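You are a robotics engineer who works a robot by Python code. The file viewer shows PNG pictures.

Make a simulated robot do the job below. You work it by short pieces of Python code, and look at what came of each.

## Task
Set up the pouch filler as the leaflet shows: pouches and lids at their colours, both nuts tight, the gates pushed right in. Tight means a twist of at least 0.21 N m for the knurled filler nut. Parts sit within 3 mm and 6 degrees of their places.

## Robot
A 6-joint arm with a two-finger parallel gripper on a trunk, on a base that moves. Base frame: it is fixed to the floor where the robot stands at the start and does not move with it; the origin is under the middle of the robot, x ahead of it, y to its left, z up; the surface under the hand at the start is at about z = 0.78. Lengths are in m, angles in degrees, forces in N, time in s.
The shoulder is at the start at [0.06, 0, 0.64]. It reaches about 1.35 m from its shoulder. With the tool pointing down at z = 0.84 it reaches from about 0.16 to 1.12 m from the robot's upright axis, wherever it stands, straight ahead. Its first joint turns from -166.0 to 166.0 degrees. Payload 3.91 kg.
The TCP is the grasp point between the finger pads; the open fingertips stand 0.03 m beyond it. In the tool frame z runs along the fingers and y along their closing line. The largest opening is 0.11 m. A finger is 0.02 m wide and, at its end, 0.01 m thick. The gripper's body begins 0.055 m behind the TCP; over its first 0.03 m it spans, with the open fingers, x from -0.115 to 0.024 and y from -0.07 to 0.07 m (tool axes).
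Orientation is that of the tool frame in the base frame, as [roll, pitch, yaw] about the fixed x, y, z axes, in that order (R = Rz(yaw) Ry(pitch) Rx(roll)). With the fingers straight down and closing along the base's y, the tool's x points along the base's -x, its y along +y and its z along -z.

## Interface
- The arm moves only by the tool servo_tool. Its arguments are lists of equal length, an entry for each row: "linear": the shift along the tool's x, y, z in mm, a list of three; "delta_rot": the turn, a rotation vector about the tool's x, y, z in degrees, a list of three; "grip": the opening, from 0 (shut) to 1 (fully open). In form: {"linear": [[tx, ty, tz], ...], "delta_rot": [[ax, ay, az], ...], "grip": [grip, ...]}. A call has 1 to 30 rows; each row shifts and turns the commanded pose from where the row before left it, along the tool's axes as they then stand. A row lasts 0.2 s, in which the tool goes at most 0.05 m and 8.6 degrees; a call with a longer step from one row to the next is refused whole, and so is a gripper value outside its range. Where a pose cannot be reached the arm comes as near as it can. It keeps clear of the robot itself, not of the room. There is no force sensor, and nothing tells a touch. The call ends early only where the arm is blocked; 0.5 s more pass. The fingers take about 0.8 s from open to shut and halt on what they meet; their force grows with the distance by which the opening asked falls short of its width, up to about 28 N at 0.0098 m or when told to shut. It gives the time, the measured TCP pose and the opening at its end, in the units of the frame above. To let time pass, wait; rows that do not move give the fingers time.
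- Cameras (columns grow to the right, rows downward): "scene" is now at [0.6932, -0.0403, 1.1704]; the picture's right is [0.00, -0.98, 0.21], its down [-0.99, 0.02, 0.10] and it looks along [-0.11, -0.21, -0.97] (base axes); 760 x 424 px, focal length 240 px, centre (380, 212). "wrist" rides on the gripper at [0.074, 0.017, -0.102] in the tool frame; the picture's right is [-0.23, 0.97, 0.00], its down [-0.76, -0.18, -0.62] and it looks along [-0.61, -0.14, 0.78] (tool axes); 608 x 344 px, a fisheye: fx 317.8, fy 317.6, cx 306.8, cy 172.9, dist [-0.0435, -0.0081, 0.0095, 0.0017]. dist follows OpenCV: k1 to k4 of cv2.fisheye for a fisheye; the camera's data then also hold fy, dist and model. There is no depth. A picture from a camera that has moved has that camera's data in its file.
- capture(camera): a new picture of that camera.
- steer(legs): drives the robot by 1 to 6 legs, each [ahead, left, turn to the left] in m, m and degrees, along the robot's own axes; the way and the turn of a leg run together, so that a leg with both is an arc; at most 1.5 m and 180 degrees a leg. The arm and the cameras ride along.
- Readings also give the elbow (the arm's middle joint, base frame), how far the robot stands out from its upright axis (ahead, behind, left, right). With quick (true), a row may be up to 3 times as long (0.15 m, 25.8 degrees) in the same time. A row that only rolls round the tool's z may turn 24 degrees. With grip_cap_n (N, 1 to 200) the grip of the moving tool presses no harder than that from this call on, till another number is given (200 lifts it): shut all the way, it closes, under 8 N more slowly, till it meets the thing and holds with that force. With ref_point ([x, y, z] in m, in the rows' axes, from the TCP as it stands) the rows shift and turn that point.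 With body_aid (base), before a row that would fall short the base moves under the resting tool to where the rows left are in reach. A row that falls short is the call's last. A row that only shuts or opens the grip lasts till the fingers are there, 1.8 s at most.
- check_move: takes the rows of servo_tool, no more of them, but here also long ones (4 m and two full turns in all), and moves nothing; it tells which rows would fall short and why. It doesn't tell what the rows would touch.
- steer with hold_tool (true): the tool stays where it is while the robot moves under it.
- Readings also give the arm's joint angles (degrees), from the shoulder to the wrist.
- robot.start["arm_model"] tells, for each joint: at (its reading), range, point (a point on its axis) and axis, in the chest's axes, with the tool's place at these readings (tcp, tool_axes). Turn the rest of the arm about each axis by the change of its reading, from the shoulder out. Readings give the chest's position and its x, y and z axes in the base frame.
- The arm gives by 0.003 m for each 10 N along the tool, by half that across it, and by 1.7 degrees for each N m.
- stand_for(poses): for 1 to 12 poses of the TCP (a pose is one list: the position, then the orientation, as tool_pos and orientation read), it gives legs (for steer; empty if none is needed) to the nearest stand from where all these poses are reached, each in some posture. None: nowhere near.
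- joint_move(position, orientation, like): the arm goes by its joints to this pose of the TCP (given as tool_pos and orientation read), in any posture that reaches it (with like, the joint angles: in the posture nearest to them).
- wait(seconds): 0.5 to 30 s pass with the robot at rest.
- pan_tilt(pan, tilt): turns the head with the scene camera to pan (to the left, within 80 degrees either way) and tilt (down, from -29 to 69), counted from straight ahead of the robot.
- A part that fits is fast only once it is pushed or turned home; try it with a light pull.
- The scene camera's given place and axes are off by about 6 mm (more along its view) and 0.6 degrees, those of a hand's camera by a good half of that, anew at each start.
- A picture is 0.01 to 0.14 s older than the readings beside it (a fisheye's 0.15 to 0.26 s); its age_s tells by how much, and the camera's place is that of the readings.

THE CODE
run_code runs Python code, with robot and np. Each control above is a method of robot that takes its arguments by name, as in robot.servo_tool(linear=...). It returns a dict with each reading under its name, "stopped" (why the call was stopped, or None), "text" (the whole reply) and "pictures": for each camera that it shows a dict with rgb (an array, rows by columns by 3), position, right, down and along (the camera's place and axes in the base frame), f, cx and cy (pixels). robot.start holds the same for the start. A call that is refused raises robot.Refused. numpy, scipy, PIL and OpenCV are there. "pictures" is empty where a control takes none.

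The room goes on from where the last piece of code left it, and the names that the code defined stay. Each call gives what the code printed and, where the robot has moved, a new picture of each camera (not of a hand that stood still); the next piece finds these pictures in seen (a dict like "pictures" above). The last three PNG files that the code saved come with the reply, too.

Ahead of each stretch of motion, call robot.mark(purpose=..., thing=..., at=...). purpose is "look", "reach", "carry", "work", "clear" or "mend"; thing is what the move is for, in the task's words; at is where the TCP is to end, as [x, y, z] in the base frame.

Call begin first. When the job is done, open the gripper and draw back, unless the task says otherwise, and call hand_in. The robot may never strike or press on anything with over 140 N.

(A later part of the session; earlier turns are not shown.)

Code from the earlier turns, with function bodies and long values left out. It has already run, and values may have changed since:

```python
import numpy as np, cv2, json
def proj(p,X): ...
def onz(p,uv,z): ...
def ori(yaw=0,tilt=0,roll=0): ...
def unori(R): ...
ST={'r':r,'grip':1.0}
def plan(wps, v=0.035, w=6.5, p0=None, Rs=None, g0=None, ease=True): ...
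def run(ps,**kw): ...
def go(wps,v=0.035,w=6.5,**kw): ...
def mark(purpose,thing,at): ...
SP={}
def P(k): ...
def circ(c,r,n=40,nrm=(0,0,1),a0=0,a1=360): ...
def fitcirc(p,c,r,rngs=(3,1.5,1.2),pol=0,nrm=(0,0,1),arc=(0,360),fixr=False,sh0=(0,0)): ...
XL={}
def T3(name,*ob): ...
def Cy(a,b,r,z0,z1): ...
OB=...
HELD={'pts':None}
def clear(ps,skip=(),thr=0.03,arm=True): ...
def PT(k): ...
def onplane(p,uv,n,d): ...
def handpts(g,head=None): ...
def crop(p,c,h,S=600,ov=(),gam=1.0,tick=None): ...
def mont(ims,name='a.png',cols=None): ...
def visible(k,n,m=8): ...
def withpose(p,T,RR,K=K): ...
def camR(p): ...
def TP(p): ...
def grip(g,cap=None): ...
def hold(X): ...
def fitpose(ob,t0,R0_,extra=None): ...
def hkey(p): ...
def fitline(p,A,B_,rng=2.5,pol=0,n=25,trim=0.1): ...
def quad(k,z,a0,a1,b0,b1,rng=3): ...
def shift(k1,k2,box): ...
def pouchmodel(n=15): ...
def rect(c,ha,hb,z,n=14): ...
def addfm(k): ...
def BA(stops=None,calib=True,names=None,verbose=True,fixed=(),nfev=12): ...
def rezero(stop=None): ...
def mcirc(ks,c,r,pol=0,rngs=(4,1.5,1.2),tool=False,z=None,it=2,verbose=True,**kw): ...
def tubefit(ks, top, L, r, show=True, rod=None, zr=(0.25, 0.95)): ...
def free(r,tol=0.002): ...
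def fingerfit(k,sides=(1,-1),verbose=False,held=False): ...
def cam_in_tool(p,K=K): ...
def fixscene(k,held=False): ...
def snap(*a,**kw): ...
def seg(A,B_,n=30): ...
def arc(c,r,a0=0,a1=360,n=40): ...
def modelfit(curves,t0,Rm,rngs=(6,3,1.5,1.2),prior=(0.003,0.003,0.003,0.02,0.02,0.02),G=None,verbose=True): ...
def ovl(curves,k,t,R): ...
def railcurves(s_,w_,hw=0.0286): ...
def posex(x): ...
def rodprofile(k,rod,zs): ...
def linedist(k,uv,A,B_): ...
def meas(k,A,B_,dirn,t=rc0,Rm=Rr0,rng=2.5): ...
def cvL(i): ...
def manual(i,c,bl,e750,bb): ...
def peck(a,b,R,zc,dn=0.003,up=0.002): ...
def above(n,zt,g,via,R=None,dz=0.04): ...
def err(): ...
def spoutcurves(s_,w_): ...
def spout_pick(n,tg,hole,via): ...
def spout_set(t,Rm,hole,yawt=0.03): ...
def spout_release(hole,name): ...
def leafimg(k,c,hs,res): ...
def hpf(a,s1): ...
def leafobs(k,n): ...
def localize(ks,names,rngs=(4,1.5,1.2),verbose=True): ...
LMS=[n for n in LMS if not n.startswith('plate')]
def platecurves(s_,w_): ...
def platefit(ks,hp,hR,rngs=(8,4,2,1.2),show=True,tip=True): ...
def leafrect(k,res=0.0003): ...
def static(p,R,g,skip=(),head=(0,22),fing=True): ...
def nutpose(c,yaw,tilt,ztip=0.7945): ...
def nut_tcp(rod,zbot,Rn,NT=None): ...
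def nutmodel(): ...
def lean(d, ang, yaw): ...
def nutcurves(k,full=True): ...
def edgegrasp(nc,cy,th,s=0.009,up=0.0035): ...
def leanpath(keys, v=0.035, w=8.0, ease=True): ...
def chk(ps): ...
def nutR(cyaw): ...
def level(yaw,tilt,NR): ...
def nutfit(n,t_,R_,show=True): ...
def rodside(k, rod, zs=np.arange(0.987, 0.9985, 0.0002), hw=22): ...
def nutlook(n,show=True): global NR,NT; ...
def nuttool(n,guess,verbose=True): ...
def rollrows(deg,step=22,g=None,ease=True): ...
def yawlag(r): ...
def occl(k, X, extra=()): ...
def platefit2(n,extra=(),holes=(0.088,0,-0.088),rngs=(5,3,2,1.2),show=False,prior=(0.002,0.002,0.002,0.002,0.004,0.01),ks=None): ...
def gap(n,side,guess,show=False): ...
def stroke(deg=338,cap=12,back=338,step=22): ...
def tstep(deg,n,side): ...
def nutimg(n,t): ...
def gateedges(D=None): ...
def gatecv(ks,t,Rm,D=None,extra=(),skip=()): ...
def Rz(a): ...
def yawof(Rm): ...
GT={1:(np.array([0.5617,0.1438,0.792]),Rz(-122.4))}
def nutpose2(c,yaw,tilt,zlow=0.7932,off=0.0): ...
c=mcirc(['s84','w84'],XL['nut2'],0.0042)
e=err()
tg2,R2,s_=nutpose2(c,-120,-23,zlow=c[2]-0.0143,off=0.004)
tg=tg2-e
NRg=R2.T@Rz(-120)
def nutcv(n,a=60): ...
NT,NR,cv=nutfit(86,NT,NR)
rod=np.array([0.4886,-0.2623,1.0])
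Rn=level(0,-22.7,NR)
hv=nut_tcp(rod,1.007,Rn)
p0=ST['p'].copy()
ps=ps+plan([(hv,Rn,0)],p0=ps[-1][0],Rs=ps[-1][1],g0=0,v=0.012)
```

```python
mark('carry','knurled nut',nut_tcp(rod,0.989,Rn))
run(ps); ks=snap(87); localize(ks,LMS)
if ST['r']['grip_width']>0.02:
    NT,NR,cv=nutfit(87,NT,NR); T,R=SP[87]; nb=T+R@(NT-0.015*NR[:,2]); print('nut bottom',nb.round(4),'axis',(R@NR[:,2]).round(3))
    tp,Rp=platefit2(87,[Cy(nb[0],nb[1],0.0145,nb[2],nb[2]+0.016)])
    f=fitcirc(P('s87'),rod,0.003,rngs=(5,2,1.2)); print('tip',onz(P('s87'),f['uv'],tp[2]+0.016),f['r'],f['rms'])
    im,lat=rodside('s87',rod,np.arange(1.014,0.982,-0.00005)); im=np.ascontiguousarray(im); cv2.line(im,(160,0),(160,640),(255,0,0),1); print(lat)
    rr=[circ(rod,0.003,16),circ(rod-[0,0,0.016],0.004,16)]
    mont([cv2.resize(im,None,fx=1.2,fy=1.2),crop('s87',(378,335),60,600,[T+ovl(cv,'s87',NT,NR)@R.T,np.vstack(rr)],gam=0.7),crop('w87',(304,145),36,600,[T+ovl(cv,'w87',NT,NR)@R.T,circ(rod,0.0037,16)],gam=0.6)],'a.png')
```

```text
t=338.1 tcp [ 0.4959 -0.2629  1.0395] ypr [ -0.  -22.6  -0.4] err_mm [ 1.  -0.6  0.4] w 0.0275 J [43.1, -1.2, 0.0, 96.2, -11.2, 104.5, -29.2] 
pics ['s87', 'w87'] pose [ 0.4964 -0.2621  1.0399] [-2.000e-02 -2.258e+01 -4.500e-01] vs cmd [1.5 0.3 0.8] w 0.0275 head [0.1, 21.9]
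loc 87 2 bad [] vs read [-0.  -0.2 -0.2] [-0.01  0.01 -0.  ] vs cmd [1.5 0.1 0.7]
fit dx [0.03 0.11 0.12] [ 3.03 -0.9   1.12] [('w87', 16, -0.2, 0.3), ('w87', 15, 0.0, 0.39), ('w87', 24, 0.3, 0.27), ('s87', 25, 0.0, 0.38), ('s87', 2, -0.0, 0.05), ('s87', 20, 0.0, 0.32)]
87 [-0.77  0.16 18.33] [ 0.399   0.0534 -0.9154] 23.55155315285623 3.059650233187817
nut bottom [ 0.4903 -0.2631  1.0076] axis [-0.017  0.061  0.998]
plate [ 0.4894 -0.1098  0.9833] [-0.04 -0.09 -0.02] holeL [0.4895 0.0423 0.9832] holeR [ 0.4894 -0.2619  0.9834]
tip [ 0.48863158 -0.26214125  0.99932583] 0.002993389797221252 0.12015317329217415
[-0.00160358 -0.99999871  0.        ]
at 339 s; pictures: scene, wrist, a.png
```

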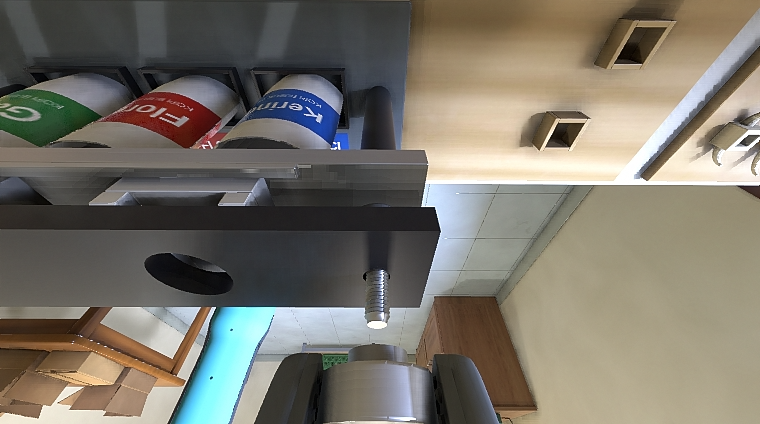

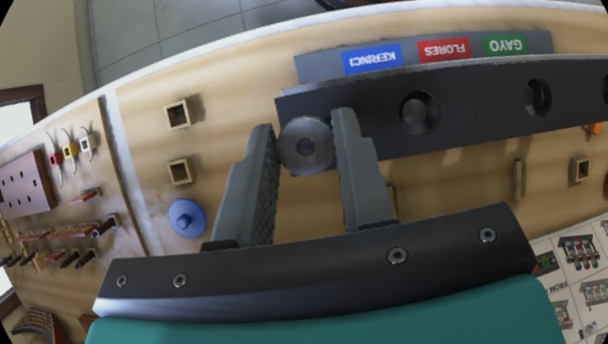

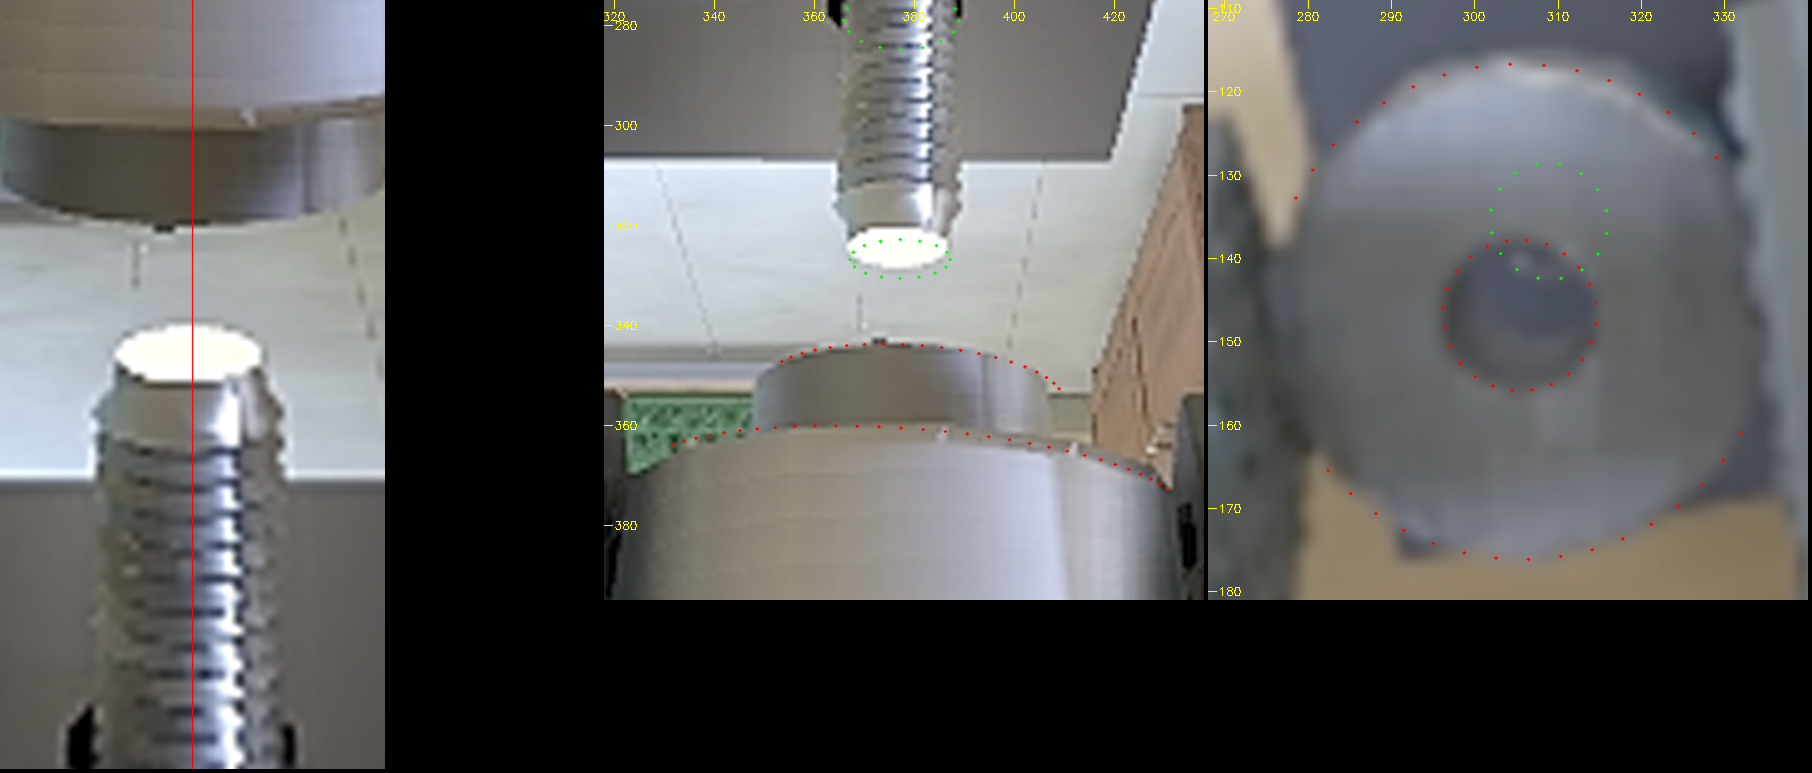

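```python
def nutside(n,t_,R_):
    p=PT('s%d'%n); us=np.arange(0.017,-0.017,-0.00005); zs=np.arange(0.004,-0.019,-0.00005)
    X=t_+us[None,:,None]*R_[:,1]+zs[:,None,None]*R_[:,2]+0.008*R_[:,0]; uv=proj(p,X).astype(np.float32)
    im=np.ascontiguousarray(cv2.remap(p['rgb'],uv[...,0],uv[...,1],cv2.INTER_CUBIC)); im=(255*(im/255.)**0.7).astype(np.uint8)
    cv2.line(im,(340,0),(340,460),(255,0,0),1)
    for y in(80,280,380): cv2.line(im,(0,y),(680,y),(255,0,0),1)
    return im
t0_=np.array([-0.0008,0.00005,0.0182]); R0_=ori(0,-22.7).T
mont([nutside(86,t0_,R0_),nutside(87,t0_,R0_)],'a.png')
```

```text
at 339 s; pictures: a.png
```

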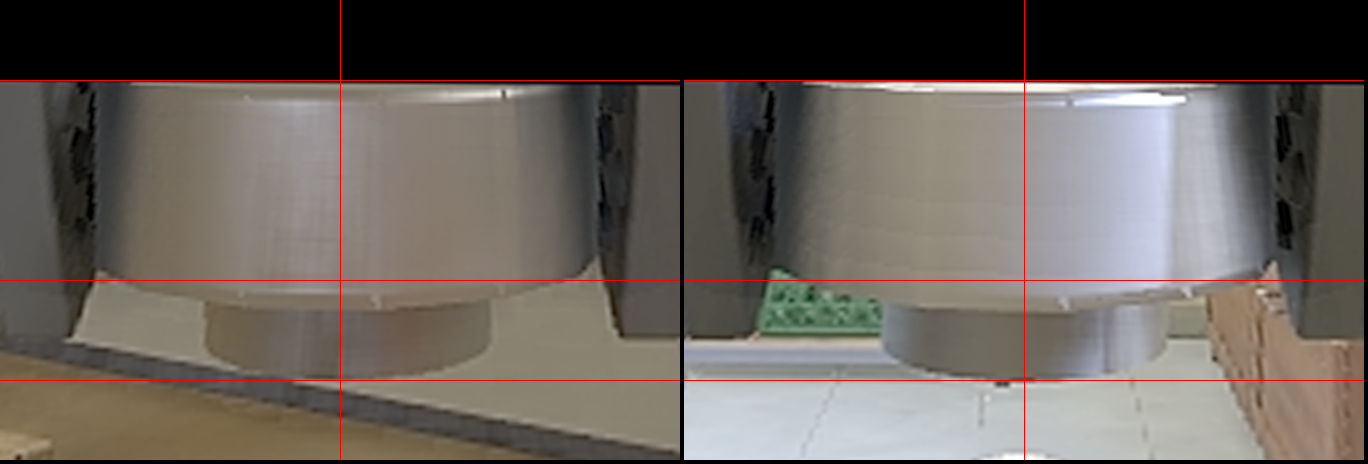

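```python
NT,NR=np.array([-0.0008,0.00008,0.01825]),ori(0,-22.7).T
T,R=SP[87]; nb=T+R@(NT-0.015*NR[:,2]); rod=np.array([0.48865,-0.26214,0.9993]); d=rod-nb; print(nb,d*1000,R@NR[:,2])
p0=ST['p'].copy(); dxy=np.array([d[0],d[1],0])
go([(p0+dxy+[0,0,d[2]+0.002],None,0,0.004),(p0+dxy+[0,0,d[2]-0.0018],None,0,0.002)])
def nutlook(n):
    ks=snap(n); localize(ks,LMS); t_,R_,cv=nutfit(n,NT,NR); T,R=SP[n]; nb=T+R@(NT-0.015*NR[:,2]); print('nut bottom',nb.round(4))
    tp,Rp=platefit2(n,[Cy(nb[0],nb[1],0.0145,nb[2],nb[2]+0.016)]); hr=tp+Rp@[0,-0.1521,0]; print('nut - hole',((nb-hr)*1000).round(2))
    im,lat=rodside(ks[0],nb,np.arange(1.014,0.982,-0.00005)); im=np.ascontiguousarray(im); cv2.line(im,(160,0),(160,640),(255,0,0),1)
    mont([cv2.resize(im,None,fx=1.2,fy=1.2),nutside(n,NT,NR),crop(ks[1],(304,145),36,600,[T+ovl(cv,ks[1],NT,NR)@R.T],gam=0.6)],'a.png')
nutlook(88)
```

```text
[ 0.49012047 -0.26238567  1.00761032] [-1.47047085  0.24567307 -8.31032211] [-0.00188689  0.00755681  0.99996967]
t=340.2 tcp [ 0.4942 -0.263   1.0303] ypr [ -0.  -22.5  -0.4] err_mm [ 0.8 -0.9  1.3] w 0.0275 J [43.2, -1.3, 0.0, 97.5, -11.2, 103.4, -29.1] 
pics ['s88', 'w88'] pose [ 0.4946 -0.2619  1.0298] [ -0.05 -22.59  -0.48] vs cmd [1.2 0.2 0.8] w 0.0275 head [0.1, 21.9]
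loc 88 2 bad [] vs read [-0.1 -0.1 -0.1] [-0.01  0.01  0.  ] vs cmd [1.1 0.1 0.7]
fit dx [ 0.02 -0.04  0.13] [ 3.74 -1.43  1.31] [('w88', 15, -0.3, 0.33), ('w88', 11, -0.0, 0.11), ('w88', 24, 0.1, 0.24), ('s88', 25, 0.0, 0.32), ('s88', 3, -0.3, 0.5), ('s88', 19, 0.1, 0.29)]
88 [-0.78  0.04 18.38] [ 0.408   0.0689 -0.9104] 24.137371029882246 3.9503091282115057
nut bottom [ 0.4882 -0.2621  0.9975]
plate [ 0.4893 -0.11    0.9838] [-0.05  0.   -0.08] holeL [0.4895 0.0421 0.9837] holeR [ 0.4891 -0.2621  0.9839]
nut - hole [-0.85 -0.   13.56]
at 341 s; pictures: scene, wrist
```

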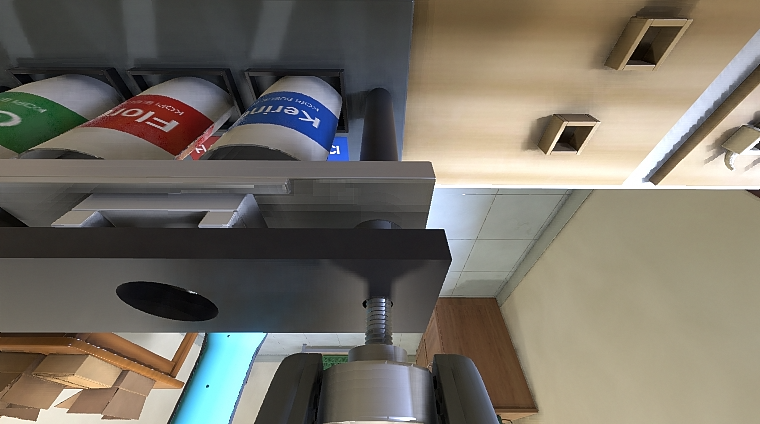

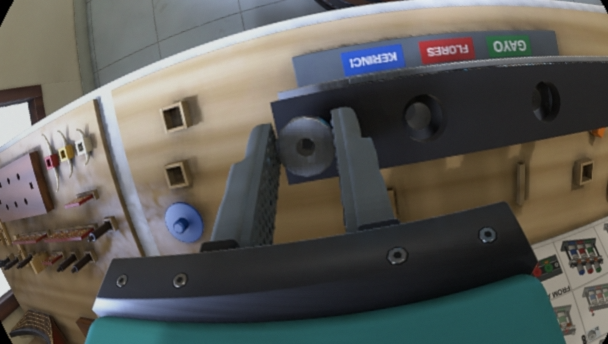

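```python
p0=ST['p'].copy()
r=go([(p0+[0.0001,0,-0.0096],None,0,0.003)])
ks=snap(89); localize(ks,LMS); T,R=SP[89]; t_,R_,cv=nutfit(89,NT,NR); nb=T+R@(NT-0.015*NR[:,2]); print('nut bottom',nb.round(4))
tp,Rp=platefit2(89,[Cy(nb[0],nb[1],0.0145,nb[2],nb[2]+0.016)]); hr=tp+Rp@[0,-0.1521,0]; print('nut - hole',((nb-hr)*1000).round(2))
mont([nutside(89,NT,NR),crop(ks[1],(304,145),36,600,gam=0.6)],'a.png')
```

```text
t=342.1 tcp [ 0.4959 -0.2625  1.0193] ypr [ -0.  -22.5  -0.4] err_mm [ 2.4 -0.5 -0.1] w 0.0275 J [43.2, -1.3, 0.0, 98.4, -11.1, 102.4, -28.9] 
pics ['s89', 'w89'] pose [ 0.495  -0.2618  1.0201] [-1.00e-02 -2.26e+01 -4.50e-01] vs cmd [1.5 0.2 0.7] w 0.0272 head [0.1, 21.9]
loc 89 2 bad [] vs read [ 0.1 -0.2 -0.2] [-0.01  0.   -0.01] vs cmd [ 1.6 -0.   0.6]
fit dx [-0.18 -0.04  0.32] [-0.11 -0.02  0.02] [('w89', 16, -0.0, 0.15), ('w89', 14, 0.1, 0.18), ('w89', 24, -0.0, 0.23), ('s89', 28, 0.1, 0.22), ('s89', 16, -0.1, 0.22), ('s89', 19, -0.1, 0.14)]
89 [-0.98  0.04 18.57] [ 0.3863 -0.0017 -0.9224] 22.723817189677465 -0.09744966738280562
nut bottom [ 0.4888 -0.2622  0.9878]
plate [ 0.4896 -0.1098  0.9838] [-0.01  0.09 -0.1 ] holeL [0.4899 0.0423 0.9837] holeR [ 0.4894 -0.2619  0.9838]
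nut - hole [-0.55 -0.3   4.06]
at 343 s; pictures: scene, wrist, a.png
```

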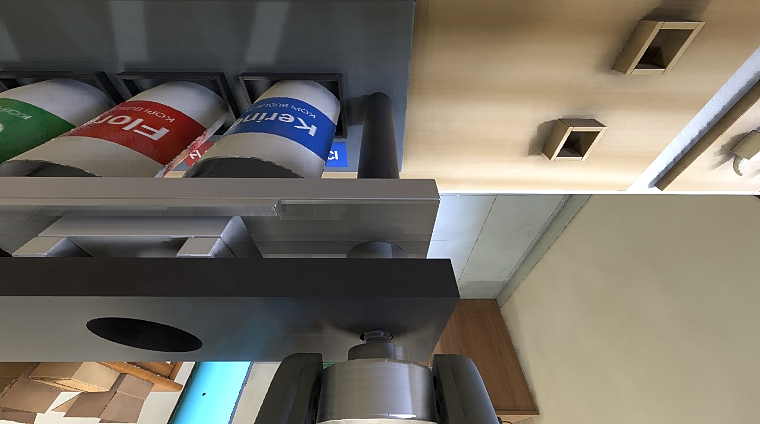

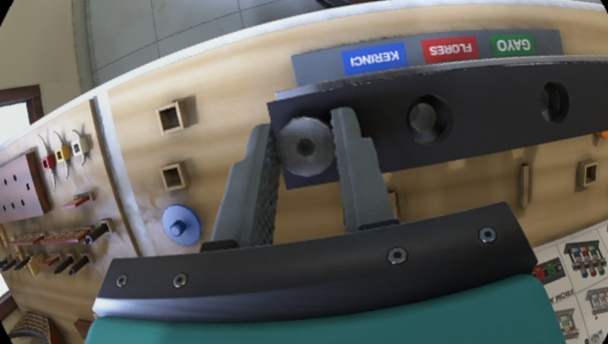

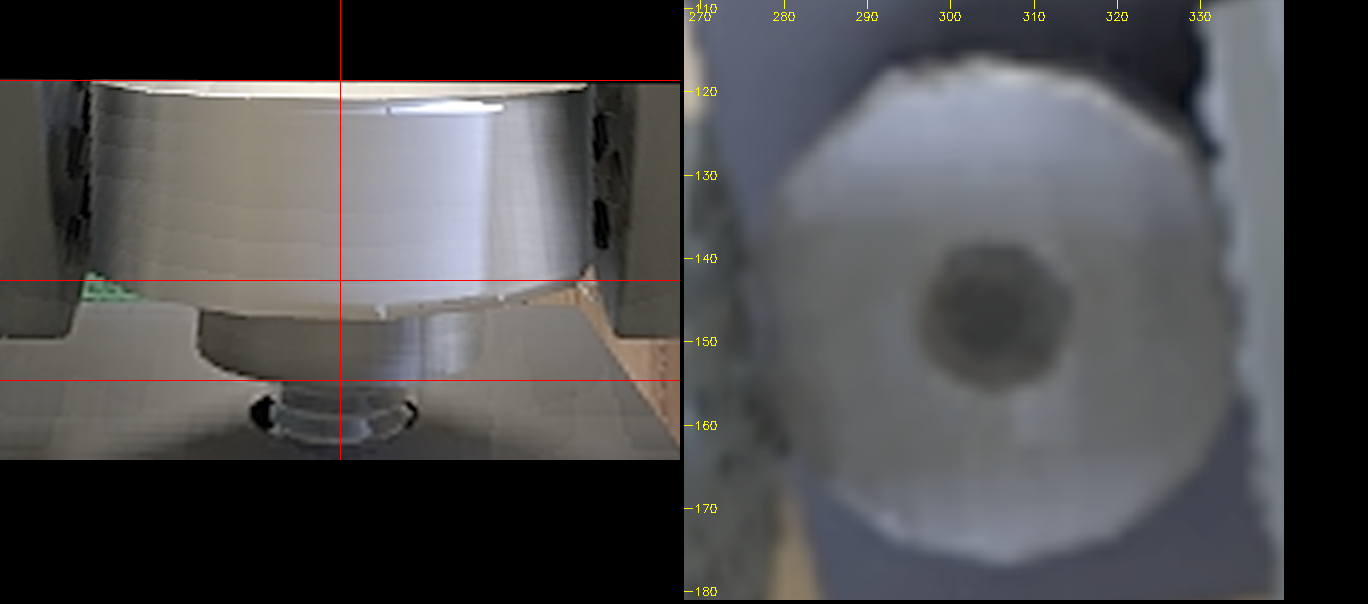

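```python
HELD['pts']=None; nutR_=np.array([0.4886,-0.2622,1.0025]); OB['nutR']=Cy(nutR_[0],nutR_[1],0.014,0.988,1.003)
grip(0.36)
tg=np.array([nutR_[0]-0.0005,nutR_[1],1.0172]); p0=ST['p'].copy(); piv0=p0+ST['R']@np.array([0,0,0.022]); keys=[]
for s_,dz in[(0,0),(0.4,0.003),(1,0.0)]:
    ang=22.65*(1-s_); yw=10*s_; Rk=lean(yw,ang,yw); pv=(1-s_)*piv0+s_*(tg+[0,0,-0.022])
    keys.append((p0 if s_==0 else pv-Rk@np.array([0,0,0.022])+[0,0,dz],yw,ang,yw,0.36))
ps=leanpath(keys,w=6); clear(ps)
mark('reach','knurled nut',tg); run(ps)
ks=snap(90); localize(ks,LMS); T,R=SP[90]; t=gap(90,-1,(nutR_-T)@R)
```

```text
t=343.2 tcp [ 0.4934 -0.2624  1.0187] ypr [ -0.  -22.5  -0.4] err_mm [-0.1 -0.3 -0.7] w 0.039 J [43.2, -1.3, 0.0, 98.5, -11.1, 102.4, -28.9] 
rows 6 endq [ 48.  -8. 104.   0.  84. -43.] fing-plate 3@5; fing-nutR 6@1; fing-bossR 16@5; fing-rodR 16@5; fing-sp3 16@5; fing-rail 26@5
t=344.8 tcp [ 0.4891 -0.2629  1.0191] ypr [10.1 -0.1 -0. ] err_mm [ 1.  -0.7  1.9] w 0.039 J [47.7, -8.2, 0.0, 103.9, -0.1, 84.2, -43.0] 
pics ['s90', 'w90'] pose [ 0.4892 -0.2626  1.0185] [10.12 -0.03 -0.08] vs cmd [ 1.1 -0.4  1.3] w 0.039 head [0.1, 21.9]
loc 90 6 bad [] vs read [-0.4 -0.1 -0.4] [-0.03  0.03  0.01] vs cmd [ 0.7 -0.4  0.9]
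nut top in tool [ 0.27  0.24 15.42] [-0.7 -0.2  0. ] world [ 0.4885 -0.2625  1.0027]
plate [ 0.4893 -0.11    0.984 ] [-0.02  0.11 -0.08] holeL [0.4895 0.0421 0.984 ] holeR [ 0.4891 -0.2621  0.9841]
gap mm 3.63
at 345 s; pictures: scene, wrist
```

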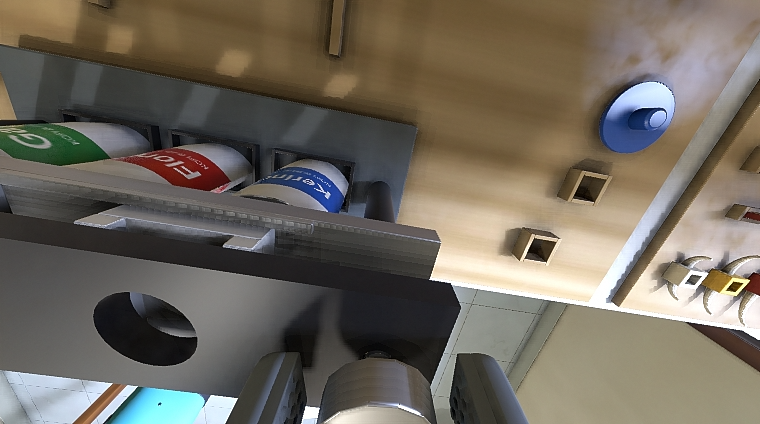

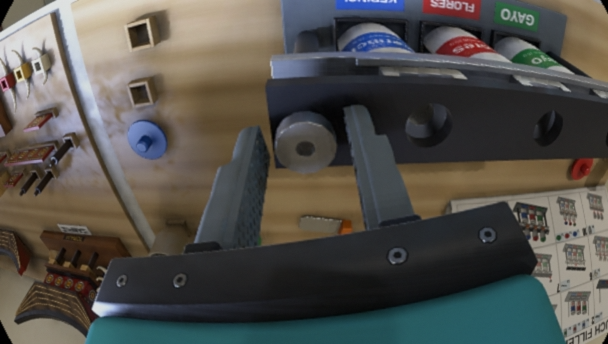

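```python
p0=ST['p'].copy(); mark('work','knurled nut',p0)
grip(0,12); run([(p0+[0,0,-0.0008],ST['R'],0)])
ps=rollrows(212); clear(ps,skip=('nutR','rodR'))
r=run(ps); print(yawlag(r))
ks=snap(91); localize(ks,LMS); t=gap(91,-1,t)
```

```text
t=346.2 tcp [ 0.4893 -0.2624  1.0182] ypr [10.1 -0.   0.1] err_mm [ 1.2 -0.2  1. ] w 0.0269 J [47.9, -8.1, 0.0, 103.9, 0.1, 84.1, -43.2] 
t=346.7 tcp [ 0.4894 -0.2623  1.0182] ypr [10.1 -0.  -0.1] err_mm [ 1.3 -0.1  1.8] w 0.0268 J [47.7, -8.2, 0.0, 104.0, -0.1, 84.0, -43.1] 
rows 11 endq [ 48.  -8. 104.   0.  84. 169.] fing-plate 2@0; fing-bossR 12@0; fing-rail 25@0; fing-sp3 29@2
t=349.4 tcp [ 0.4882 -0.2617  1.0161] ypr [158.    0.2   0.3] err_mm [ 0.1  0.5 -0.3] w 0.0267 J [47.6, -8.1, 0.0, 104.0, -0.3, 84.2, 169.3] 
[-0.3 -0.2 -0. ]
pics ['s91', 'w91'] pose [ 0.4888 -0.2629  1.0167] [157.91   0.2    0.3 ] vs cmd [ 0.7 -0.7  0.3] w 0.0267 head [0.1, 21.9]
loc 91 1 bad [] vs read [0.  0.1 0.1] [ 0.01 -0.    0.  ] vs cmd [ 0.7 -0.6  0.4]
nut top in tool [ 0.22  0.09 15.13] [ 0.2 -0.4 -0. ] world [ 0.4889 -0.263   1.0017]
plate [ 0.4892 -0.1105  0.9839] [-0.    0.   -0.02] holeL [0.4893 0.0416 0.9839] holeR [ 0.4892 -0.2626  0.9839]
gap mm 2.77
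at 350 s; pictures: scene, wrist
```

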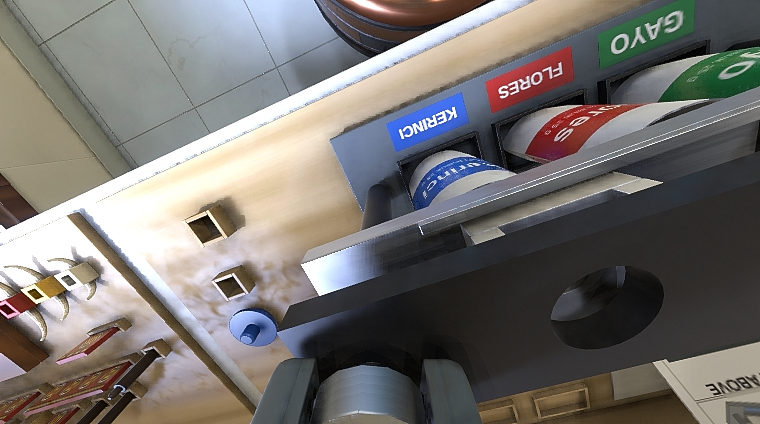

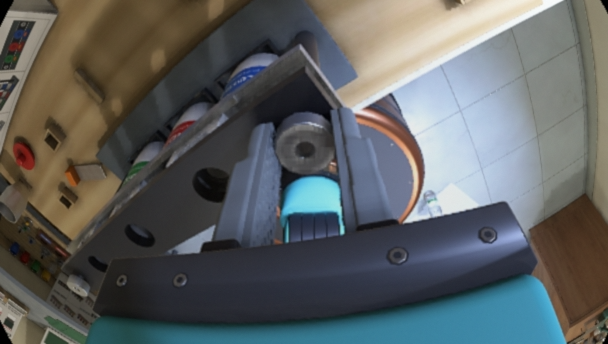

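```python
stroke(); stroke()
ks=snap(92); localize(ks,LMS); t=gap(92,-1,t+[0,0,0.002])
```

```text
t=350.7 tcp [ 0.4901 -0.2634  1.0177] ypr [158.3  -0.2   0.3] err_mm [ 2.  -1.2  1.3] w 0.0369 J [47.7, -8.2, 0.0, 104.0, -0.2, 83.9, 168.9] 
t=354.3 tcp [ 0.4886 -0.2635  1.0166] ypr [ 1.36e+02 -0.00e+00 -1.00e-01] err_mm [ 0.5 -1.3  0.2] w 0.0369 J [47.9, -8.2, 0.0, 104.1, 0.1, 84.0, -169.0] 
t=355.4 tcp [ 0.4889 -0.2639  1.0167] ypr [136.   -0.2   0. ] err_mm [ 0.8 -1.7  0.3] w 0.0271 J [47.9, -8.2, 0.0, 104.1, 0.0, 83.8, -168.9] 
t=359.3 tcp [ 0.4878 -0.2624  1.0161] ypr [1.579e+02 2.000e-01 1.000e-01] err_mm [-0.3 -0.2 -0.3] w 0.0254 J [47.7, -8.2, 0.0, 104.2, -0.2, 84.0, 169.3] 
lag [-0.1 -0.2  0.1]
t=360.0 tcp [ 0.489  -0.2623  1.0178] ypr [158.2  -0.2   0.2] err_mm [ 0.9 -0.1  1.4] w 0.0366 J [47.7, -8.3, 0.0, 104.1, -0.1, 83.7, 168.9] 
t=363.7 tcp [ 0.4886 -0.2629  1.0177] ypr [136.3  -0.   -0.2] err_mm [ 0.5 -0.7  1.3] w 0.0366 J [47.9, -8.2, 0.0, 104.1, 0.2, 84.0, -169.3] 
t=364.6 tcp [ 0.4882 -0.2623  1.0175] ypr [ 1.363e+02 -1.000e-01 -1.000e-01] err_mm [ 0.1 -0.1  1.1] w 0.0273 J [47.8, -8.3, 0.0, 104.1, 0.1, 84.0, -169.2] 
t=368.5 tcp [ 0.488  -0.2628  1.0167] ypr [ 1.582e+02 -0.000e+00  1.000e-01] err_mm [-0.1 -0.6  0.3] w 0.0272 J [47.8, -8.2, 0.0, 104.2, 0.0, 84.0, 168.9] 
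lag [-0.1  0.  -0.2]
pics ['s92', 'w92'] pose [ 0.4886 -0.2633  1.0164] [1.5819e+02 1.0000e-02 2.0000e-02] vs cmd [ 0.5 -1.1  0. ] w 0.0272 head [0.1, 21.9]
loc 92 2 bad [] vs read [-0.1  0.2 -0.3] [ 0.02  0.01 -0.  ] vs cmd [ 0.4 -0.9 -0.3]
nut top in tool [ 0.33  0.05 16.7 ] [ 0.4 -0.1  0. ] world [ 0.4888 -0.2633  0.9994]
plate [ 0.4891 -0.1107  0.9841] [ 0.02 -0.01 -0.04] holeL [0.4892 0.0414 0.9841] holeR [ 0.489  -0.2628  0.984 ]
gap mm 0.42
at 369 s; pictures: scene, wrist
```

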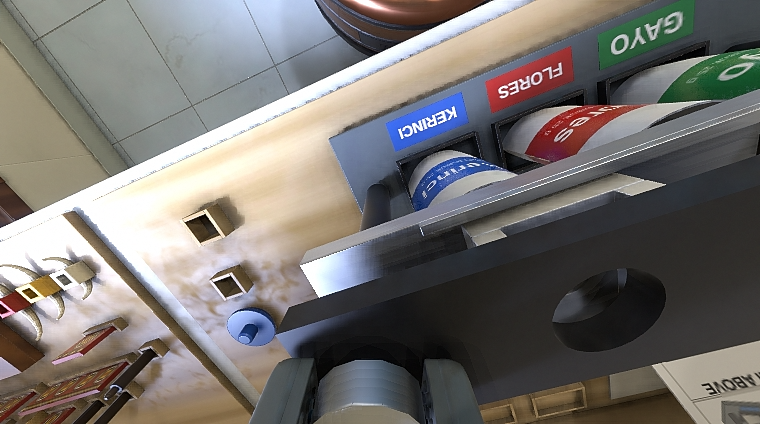

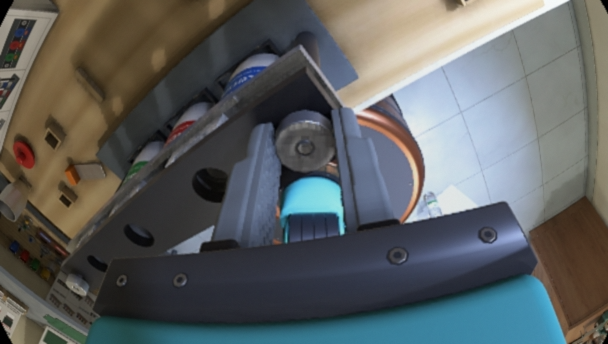

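```python
grip(0.33); run(rollrows(-310,23.5)); grip(0,200)
r=run(rollrows(150,20)); print('lag',yawlag(r))
for n in range(93,101):
    l=tstep(12,n,-1)
    if l[2]<-0.8: break
t=gap(n,-1,t); mont([nutimg(m,t) for m in (93,n-1,n)],'a.png')
```

```text
t=369.5 tcp [ 0.4884 -0.2627  1.0168] ypr [158.2  -0.3   0. ] err_mm [ 0.3 -0.5  0.4] w 0.0361 J [47.9, -8.3, 0.0, 104.2, 0.1, 83.7, 168.8] 
t=373.0 tcp [ 0.4895 -0.2617  1.0173] ypr [ 1.081e+02 -1.000e-01  1.000e-01] err_mm [1.4 0.5 0.9] w 0.0361 J [47.7, -8.2, 0.0, 104.1, -0.1, 84.0, -141.0] 
t=373.6 tcp [ 0.4885 -0.2626  1.018 ] ypr [108.2  -0.    0. ] err_mm [ 0.4 -0.4  1.6] w 0.0267 J [47.8, -8.3, 0.0, 104.1, 0.2, 84.0, -141.2] 
t=375.9 tcp [ 0.4882 -0.2634  1.0162] ypr [-41.9   0.1  -0. ] err_mm [ 0.1 -1.2 -0.2] w 0.0267 J [47.8, -8.2, 0.0, 104.1, -0.1, 83.9, 9.1] 
lag [-0.  -0.1 -0.1]
t=376.9 tcp [ 0.4882 -0.2635  1.0162] ypr [-53.6  -0.1  -0.1] err_mm [ 0.1 -1.3 -0.2] w 0.0267 J [47.8, -8.1, 0.0, 104.1, -0.1, 83.9, 20.8] 
pics ['s93', 'w93'] pose [ 0.4894 -0.2629  1.0166] [-5.373e+01 -1.000e-02 -1.300e-01] vs cmd [ 1.3 -0.7  0.2] w 0.0267 head [0.1, 21.9]
>> 93 lag [ 0.13  0.01 -0.27] w 0.0267
t=378.5 tcp [ 0.4881 -0.2636  1.0161] ypr [-65.7   0.1  -0.3] err_mm [-0.  -1.4 -0.3] w 0.0267 J [47.8, -8.2, 0.0, 104.1, -0.1, 83.9, 32.9] 
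pics ['s94', 'w94'] pose [ 0.4894 -0.263   1.0159] [-65.82   0.09  -0.13] vs cmd [ 1.3 -0.8 -0.5] w 0.0267 head [0.1, 21.9]
>> 94 lag [ 0.13 -0.09 -0.18] w 0.0267
t=380.1 tcp [ 0.4879 -0.2635  1.0161] ypr [-77.6   0.2  -0. ] err_mm [-0.2 -1.3 -0.3] w 0.0267 J [47.8, -8.3, 0.0, 104.2, -0.1, 83.8, 44.7] 
pics ['s95', 'w95'] pose [ 0.4891 -0.263   1.016 ] [-7.774e+01  1.800e-01 -2.000e-02] vs cmd [ 1.  -0.8 -0.4] w 0.0267 head [0.1, 21.9]
>> 95 lag [ 0.02 -0.18 -0.26] w 0.0267
t=381.6 tcp [ 0.4879 -0.2635  1.016 ] ypr [-89.6   0.4  -0. ] err_mm [-0.2 -1.3 -0.4] w 0.0267 J [47.8, -8.3, 0.0, 104.2, -0.2, 83.8, 56.8] 
pics ['s96', 'w96'] pose [ 0.4894 -0.263   1.0159] [-8.972e+01  3.200e-01 -1.000e-02] vs cmd [ 1.3 -0.8 -0.5] w 0.0267 head [0.1, 21.9]
>> 96 lag [ 0.01 -0.32 -0.28] w 0.0267
t=383.2 tcp [ 0.4888 -0.2617  1.0157] ypr [-101.7    0.3    0.2] err_mm [ 0.7  0.5 -0.7] w 0.0264 J [47.6, -8.3, 0.0, 104.2, -0.3, 83.8, 69.0] 
pics ['s97', 'w97'] pose [ 0.4895 -0.2615  1.0161] [-1.0182e+02  2.9000e-01  4.0000e-02] vs cmd [ 1.4  0.7 -0.3] w 0.0264 head [0.1, 21.9]
>> 97 lag [-0.04 -0.29 -0.18] w 0.0264
t=384.8 tcp [ 0.4889 -0.2619  1.0159] ypr [-1.136e+02  3.000e-01  1.000e-01] err_mm [ 0.8  0.3 -0.5] w 0.0252 J [47.6, -8.3, 0.0, 104.2, -0.3, 83.8, 80.9] 
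pics ['s98', 'w98'] pose [ 0.4899 -0.2625  1.0165] [-1.1377e+02  3.2000e-01  9.0000e-02] vs cmd [ 1.8 -0.3  0.1] w 0.0252 head [0.1, 21.9]
>> 98 lag [-0.09 -0.32 -0.23] w 0.0252
t=386.4 tcp [ 0.4891 -0.2619  1.0159] ypr [-125.6    0.2   -0. ] err_mm [ 1.   0.3 -0.5] w 0.0251 J [47.7, -8.2, 0.0, 104.1, -0.1, 84.0, 92.7] 
pics ['s99', 'w99'] pose [ 0.4895 -0.2624  1.0158] [-125.71    0.18   -0.  ] vs cmd [ 1.4 -0.2 -0.6] w 0.0251 head [0.1, 21.9]
>> 99 lag [ 0.   -0.18 -0.29] w 0.0251
t=387.9 tcp [ 0.489  -0.2622  1.0159] ypr [-137.1    0.2    0. ] err_mm [ 0.9  0.  -0.5] w 0.0251 J [47.8, -8.2, 0.0, 104.1, -0.1, 84.0, 104.4] 
pics ['s100', 'w100'] pose [ 0.4895 -0.2629  1.016 ] [-1.3749e+02  1.2000e-01  1.0000e-02] vs cmd [ 1.4 -0.7 -0.4] w 0.0251 head [0.1, 21.9]
>> 100 lag [-0.01 -0.12 -0.51] w 0.0251
nut top in tool [-0.43  0.12 17.34] [-1.7 -0.5 -0. ] world [ 0.4891 -0.263   0.9984]
plate [ 0.4898 -0.1105  0.9833] [-0.07 -0.   -0.12] holeL [0.4902 0.0416 0.9831] holeR [ 0.4895 -0.2626  0.9834]
gap mm -0.00
at 388 s; pictures: scene, wrist, a.png
```

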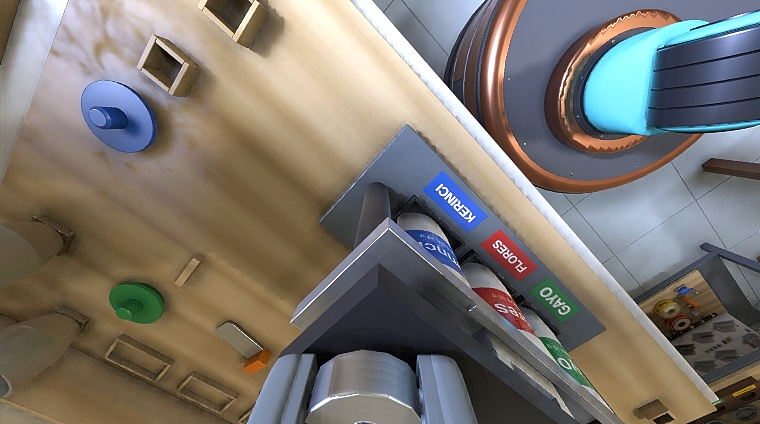

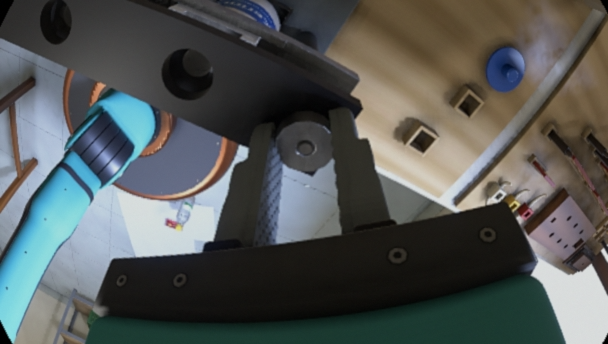

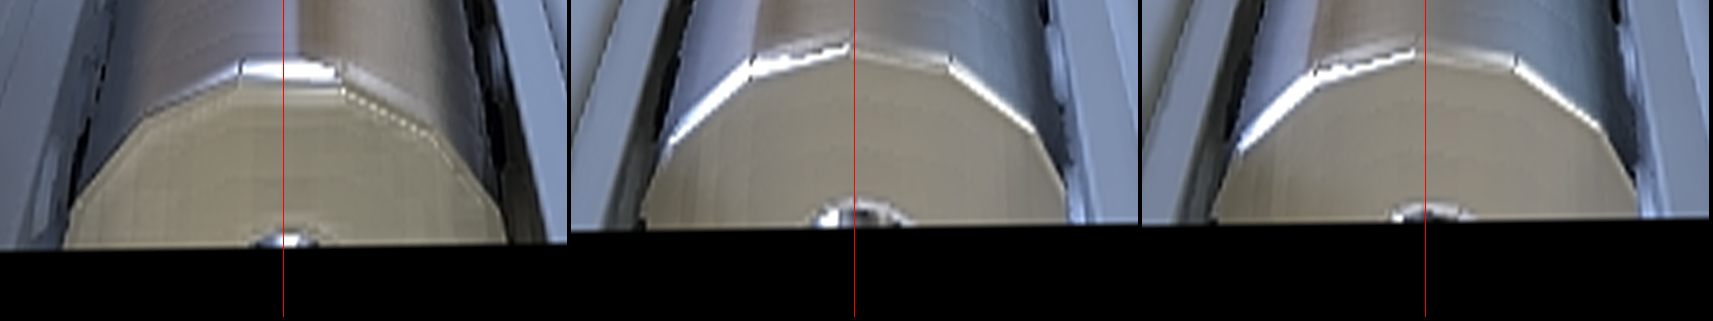

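```python
for n in range(101,104):
    l=tstep(11,n,-1)
    if l[2]<-0.85: break
t=gap(n,-1,t); mont([nutimg(m,t) for m in (100,n-1,n)],'a.png')
```

```text
t=389.5 tcp [ 0.489  -0.2622  1.0159] ypr [-148.1    0.3   -0. ] err_mm [ 0.9  0.  -0.5] w 0.0251 J [47.7, -8.2, 0.0, 104.1, -0.1, 84.0, 115.2] 
pics ['s101', 'w101'] pose [ 0.4899 -0.2632  1.016 ] [-1.4832e+02  1.9000e-01 -4.0000e-02] vs cmd [ 1.8 -1.  -0.4] w 0.0251 head [0.1, 21.9]
>> 101 lag [ 0.04 -0.19 -0.68] w 0.0251
t=391.6 tcp [ 0.4889 -0.2628  1.0159] ypr [-1.594e+02 -1.000e-01 -1.000e-01] err_mm [ 0.8 -0.6 -0.5] w 0.026 J [47.8, -8.2, 0.0, 104.1, 0.2, 84.0, 126.5] 
pics ['s102', 'w102'] pose [ 0.49   -0.2634  1.0161] [-1.5953e+02 -2.0000e-01 -1.2000e-01] vs cmd [ 1.9 -1.2 -0.3] w 0.026 head [0.1, 21.9]
>> 102 lag [ 0.12  0.2  -0.47] w 0.026
t=393.2 tcp [ 0.4878 -0.263   1.0155] ypr [-170.3   -0.3    0.3] err_mm [-0.3 -0.8 -0.9] w 0.0269 J [47.8, -8.4, 0.0, 104.3, 0.0, 83.5, 137.4] 
pics ['s103', 'w103'] pose [ 0.4887 -0.2633  1.016 ] [-170.45   -0.3     0.36] vs cmd [ 0.6 -1.1 -0.4] w 0.0269 head [0.1, 21.9]
>> 103 lag [-0.36  0.3  -0.55] w 0.0269
nut top in tool [-0.09  0.12 17.37] [ 0.3 -0.8  0. ] world [ 0.4887 -0.2633  0.9983]
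plate [ 0.4894 -0.1109  0.9833] [-0.04 -0.07 -0.08] holeL [0.4896 0.0412 0.9832] holeR [ 0.4892 -0.263   0.9834]
gap mm -0.05
at 394 s; pictures: scene, wrist, a.png
```

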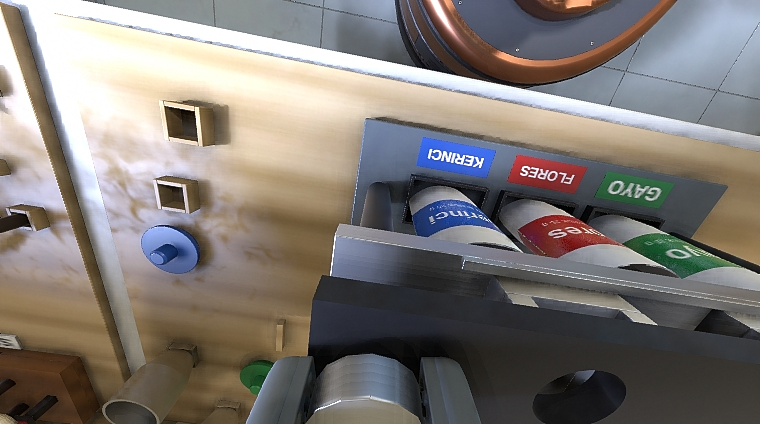

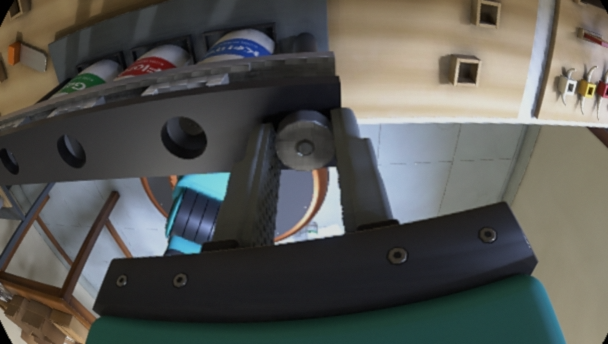

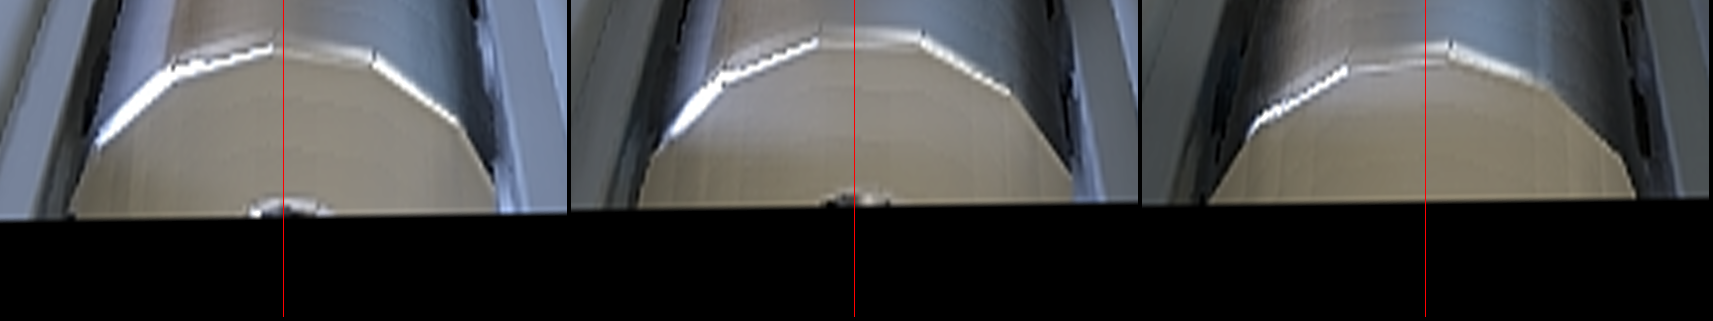

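```python
OB['nutR']=Cy(0.4888,-0.263,0.014,0.984,1.0)
def gategrasp(t_,R_,tilt=0,xc=-0.0122,zlow=0.002):
    R=ori(yawof(R_),tilt); th=np.radians(tilt)
    # front fingertip corner stays 2 mm behind the handle's face; lowest corner zlow over the table
    tip=t_+R_@np.array([xc,0,zlow+0.01*abs(np.sin(th))]); return tip-R[:,2]*0.03,R
for g in(2,3,1):
    for tilt in(0,8,15,20):
        p,R=gategrasp(*GT[g],tilt); print(g,tilt,p.round(4),[(round(x[0]*1000),x[1],x[2]) for x in static(p,R,0.42,skip=('gate%d'%g,'gate%dh'%g))])
```

```text
2 0 [ 0.7756 -0.2145  0.824 ] [(39, 'fing', 'gate3'), (53, 'wcam', 'leaflet'), (54, 'fing', 'gate3h')]
2 8 [ 0.7765 -0.2105  0.8251] [(35, 'wcam', 'leaflet'), (39, 'fing', 'gate3'), (50, 'fing', 'gate3h')]
2 15 [ 0.7772 -0.2069  0.8256] [(25, 'wcam', 'leaflet'), (38, 'fing', 'gate3'), (47, 'fing', 'gate3h')]
2 20 [ 0.7778 -0.2045  0.8256] [(22, 'wcam', 'leaflet'), (37, 'fing', 'gate3'), (41, 'wrist', 'leaflet')]
3 0 [ 0.78   -0.1353  0.8241] [(20, 'body', 'leaflet'), (39, 'fing', 'gate2h'), (41, 'fing', 'leaflet')]
3 8 [ 0.7763 -0.1334  0.8252] [(15, 'body', 'leaflet'), (36, 'fing', 'leaflet'), (41, 'fing', 'gate2h')]
3 15 [ 0.7731 -0.1318  0.8257] [(12, 'body', 'leaflet'), (32, 'fing', 'leaflet'), (42, 'fing', 'gate2h')]
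3 20 [ 0.7709 -0.1306  0.8257] [(11, 'body', 'leaflet'), (29, 'fing', 'leaflet'), (42, 'fing', 'gate2h')]
1 0 [0.567  0.1534 0.8241] [(10, 'head', 'spL'), (16, 'fing', 'holderA'), (18, 'head', 'rodL')]
1 8 [0.5692 0.1569 0.8252] [(16, 'fing', 'holderA'), (17, 'head', 'rail'), (20, 'fing', 'holderB')]
1 15 [0.5712 0.1599 0.8257] [(17, 'fing', 'holderA'), (17, 'fing', 'holderB'), (25, 'head', 'rail')]
1 20 [0.5725 0.162  0.8257] [(15, 'fing', 'holderB'), (17, 'fing', 'holderA'), (22, 'wcam', 'hopL')]
at 394 s; pictures: none, as the robot has not moved
```

```python
p0=ST['p'].copy(); y0=unori(ST['R'])[0]; tg,Rg=gategrasp(*GT[2]); yg=yawof(GT[2][1])
ps=leanpath([(p0,0,0,y0,0.36),(p0+[0.004,0,0.035],0,0,y0+5,0.38),(np.array([0.62,-0.25,1.04]),0,0,-135,0.42),(tg+[-0.02,-0.005,0.10],0,0,yg-4,0.42),(tg+[0,0,0.032],0,0,yg,0.42)])
clear(ps+plan([(tg,Rg,0.42)],p0=ps[-1][0],Rs=Rg,g0=0.42))
mark('clear','knurled nut',p0+[0.004,0,0.035])
r=grip(0.36); print('lag after release',yawlag(r))
mark('reach','gate',tg); run(ps); ks=snap(104); localize(ks,LMS)
def gatefit(n,t_,R_,prior=(0.003,0.003,0.002,0.002,0.002,0.05),extra=(),skip=(),rngs=(8,4,2,1.2),show=True):
    ks=['s%d'%n,'w%d'%n]; cv=gatecv(ks,t_,R_,extra=extra,skip=skip); t,Rm=modelfit(cv,t_,R_,rngs=rngs,prior=prior,verbose=False)
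    print('gate',t.round(4),'yaw %.2f'%yawof(Rm),'tip z %.4f'%(t+Rm@[0.062,0,0])[2],'roll %.2f'%np.degrees(Rm[2,1]))
    if show: mont([crop(k,t+Rm@[0.024,0,0.005],min(200,int(0.05/np.linalg.norm(t+Rm@[0.024,0,0.005]-P(k)['position'])*P(k)['f']*1.15)),850,[ovl(cv,k,t,Rm)] if any(kk==k for kk,_ in cv) else [],gam=0.8) for k in ks],'a.png')
    return t,Rm
g2=gatefit(104,*GT[2])
```

```text
rows 15 endq [33. 18. 94.  0. 68. 85.] fing-table 2@14; fing-nutR 5@0; fing-gate2h 8@14; fing-gate2 8@14; fing-plate 11@0; fing-rodR 16@0; fing-bossR 23@0; fing-sp3 23@0
t=394.2 tcp [ 0.4887 -0.261   1.0154] ypr [-1.708e+02 -1.000e-01  3.000e-01] err_mm [ 0.6  1.2 -1. ] w 0.0397 J [47.7, -8.4, 0.0, 104.4, -0.1, 83.6, 138.1] 
lag after release [-0.3  0.1 -0.2]
t=397.5 tcp [ 0.7767 -0.2152  0.8551] ypr [-102.1    0.2   -0. ] err_mm [ 1.1 -0.7 -0.9] w 0.0458 J [32.7, 16.9, 0.0, 91.5, -0.2, 71.3, 84.4] 
pics ['s104', 'w104'] pose [ 0.7774 -0.2151  0.8556] [-1.0218e+02  1.8000e-01  1.0000e-02] vs cmd [ 1.8 -0.6 -0.4] w 0.0458 head [0.1, 21.9]
loc 104 0 bad [] vs read [0. 0. 0.] [0. 0. 0.] vs cmd [ 1.8 -0.6 -0.4]
gate [ 0.7742 -0.2269  0.7913] yaw -103.12 tip z 0.7916 roll 0.02
at 398 s; pictures: scene, wrist, a.png
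```

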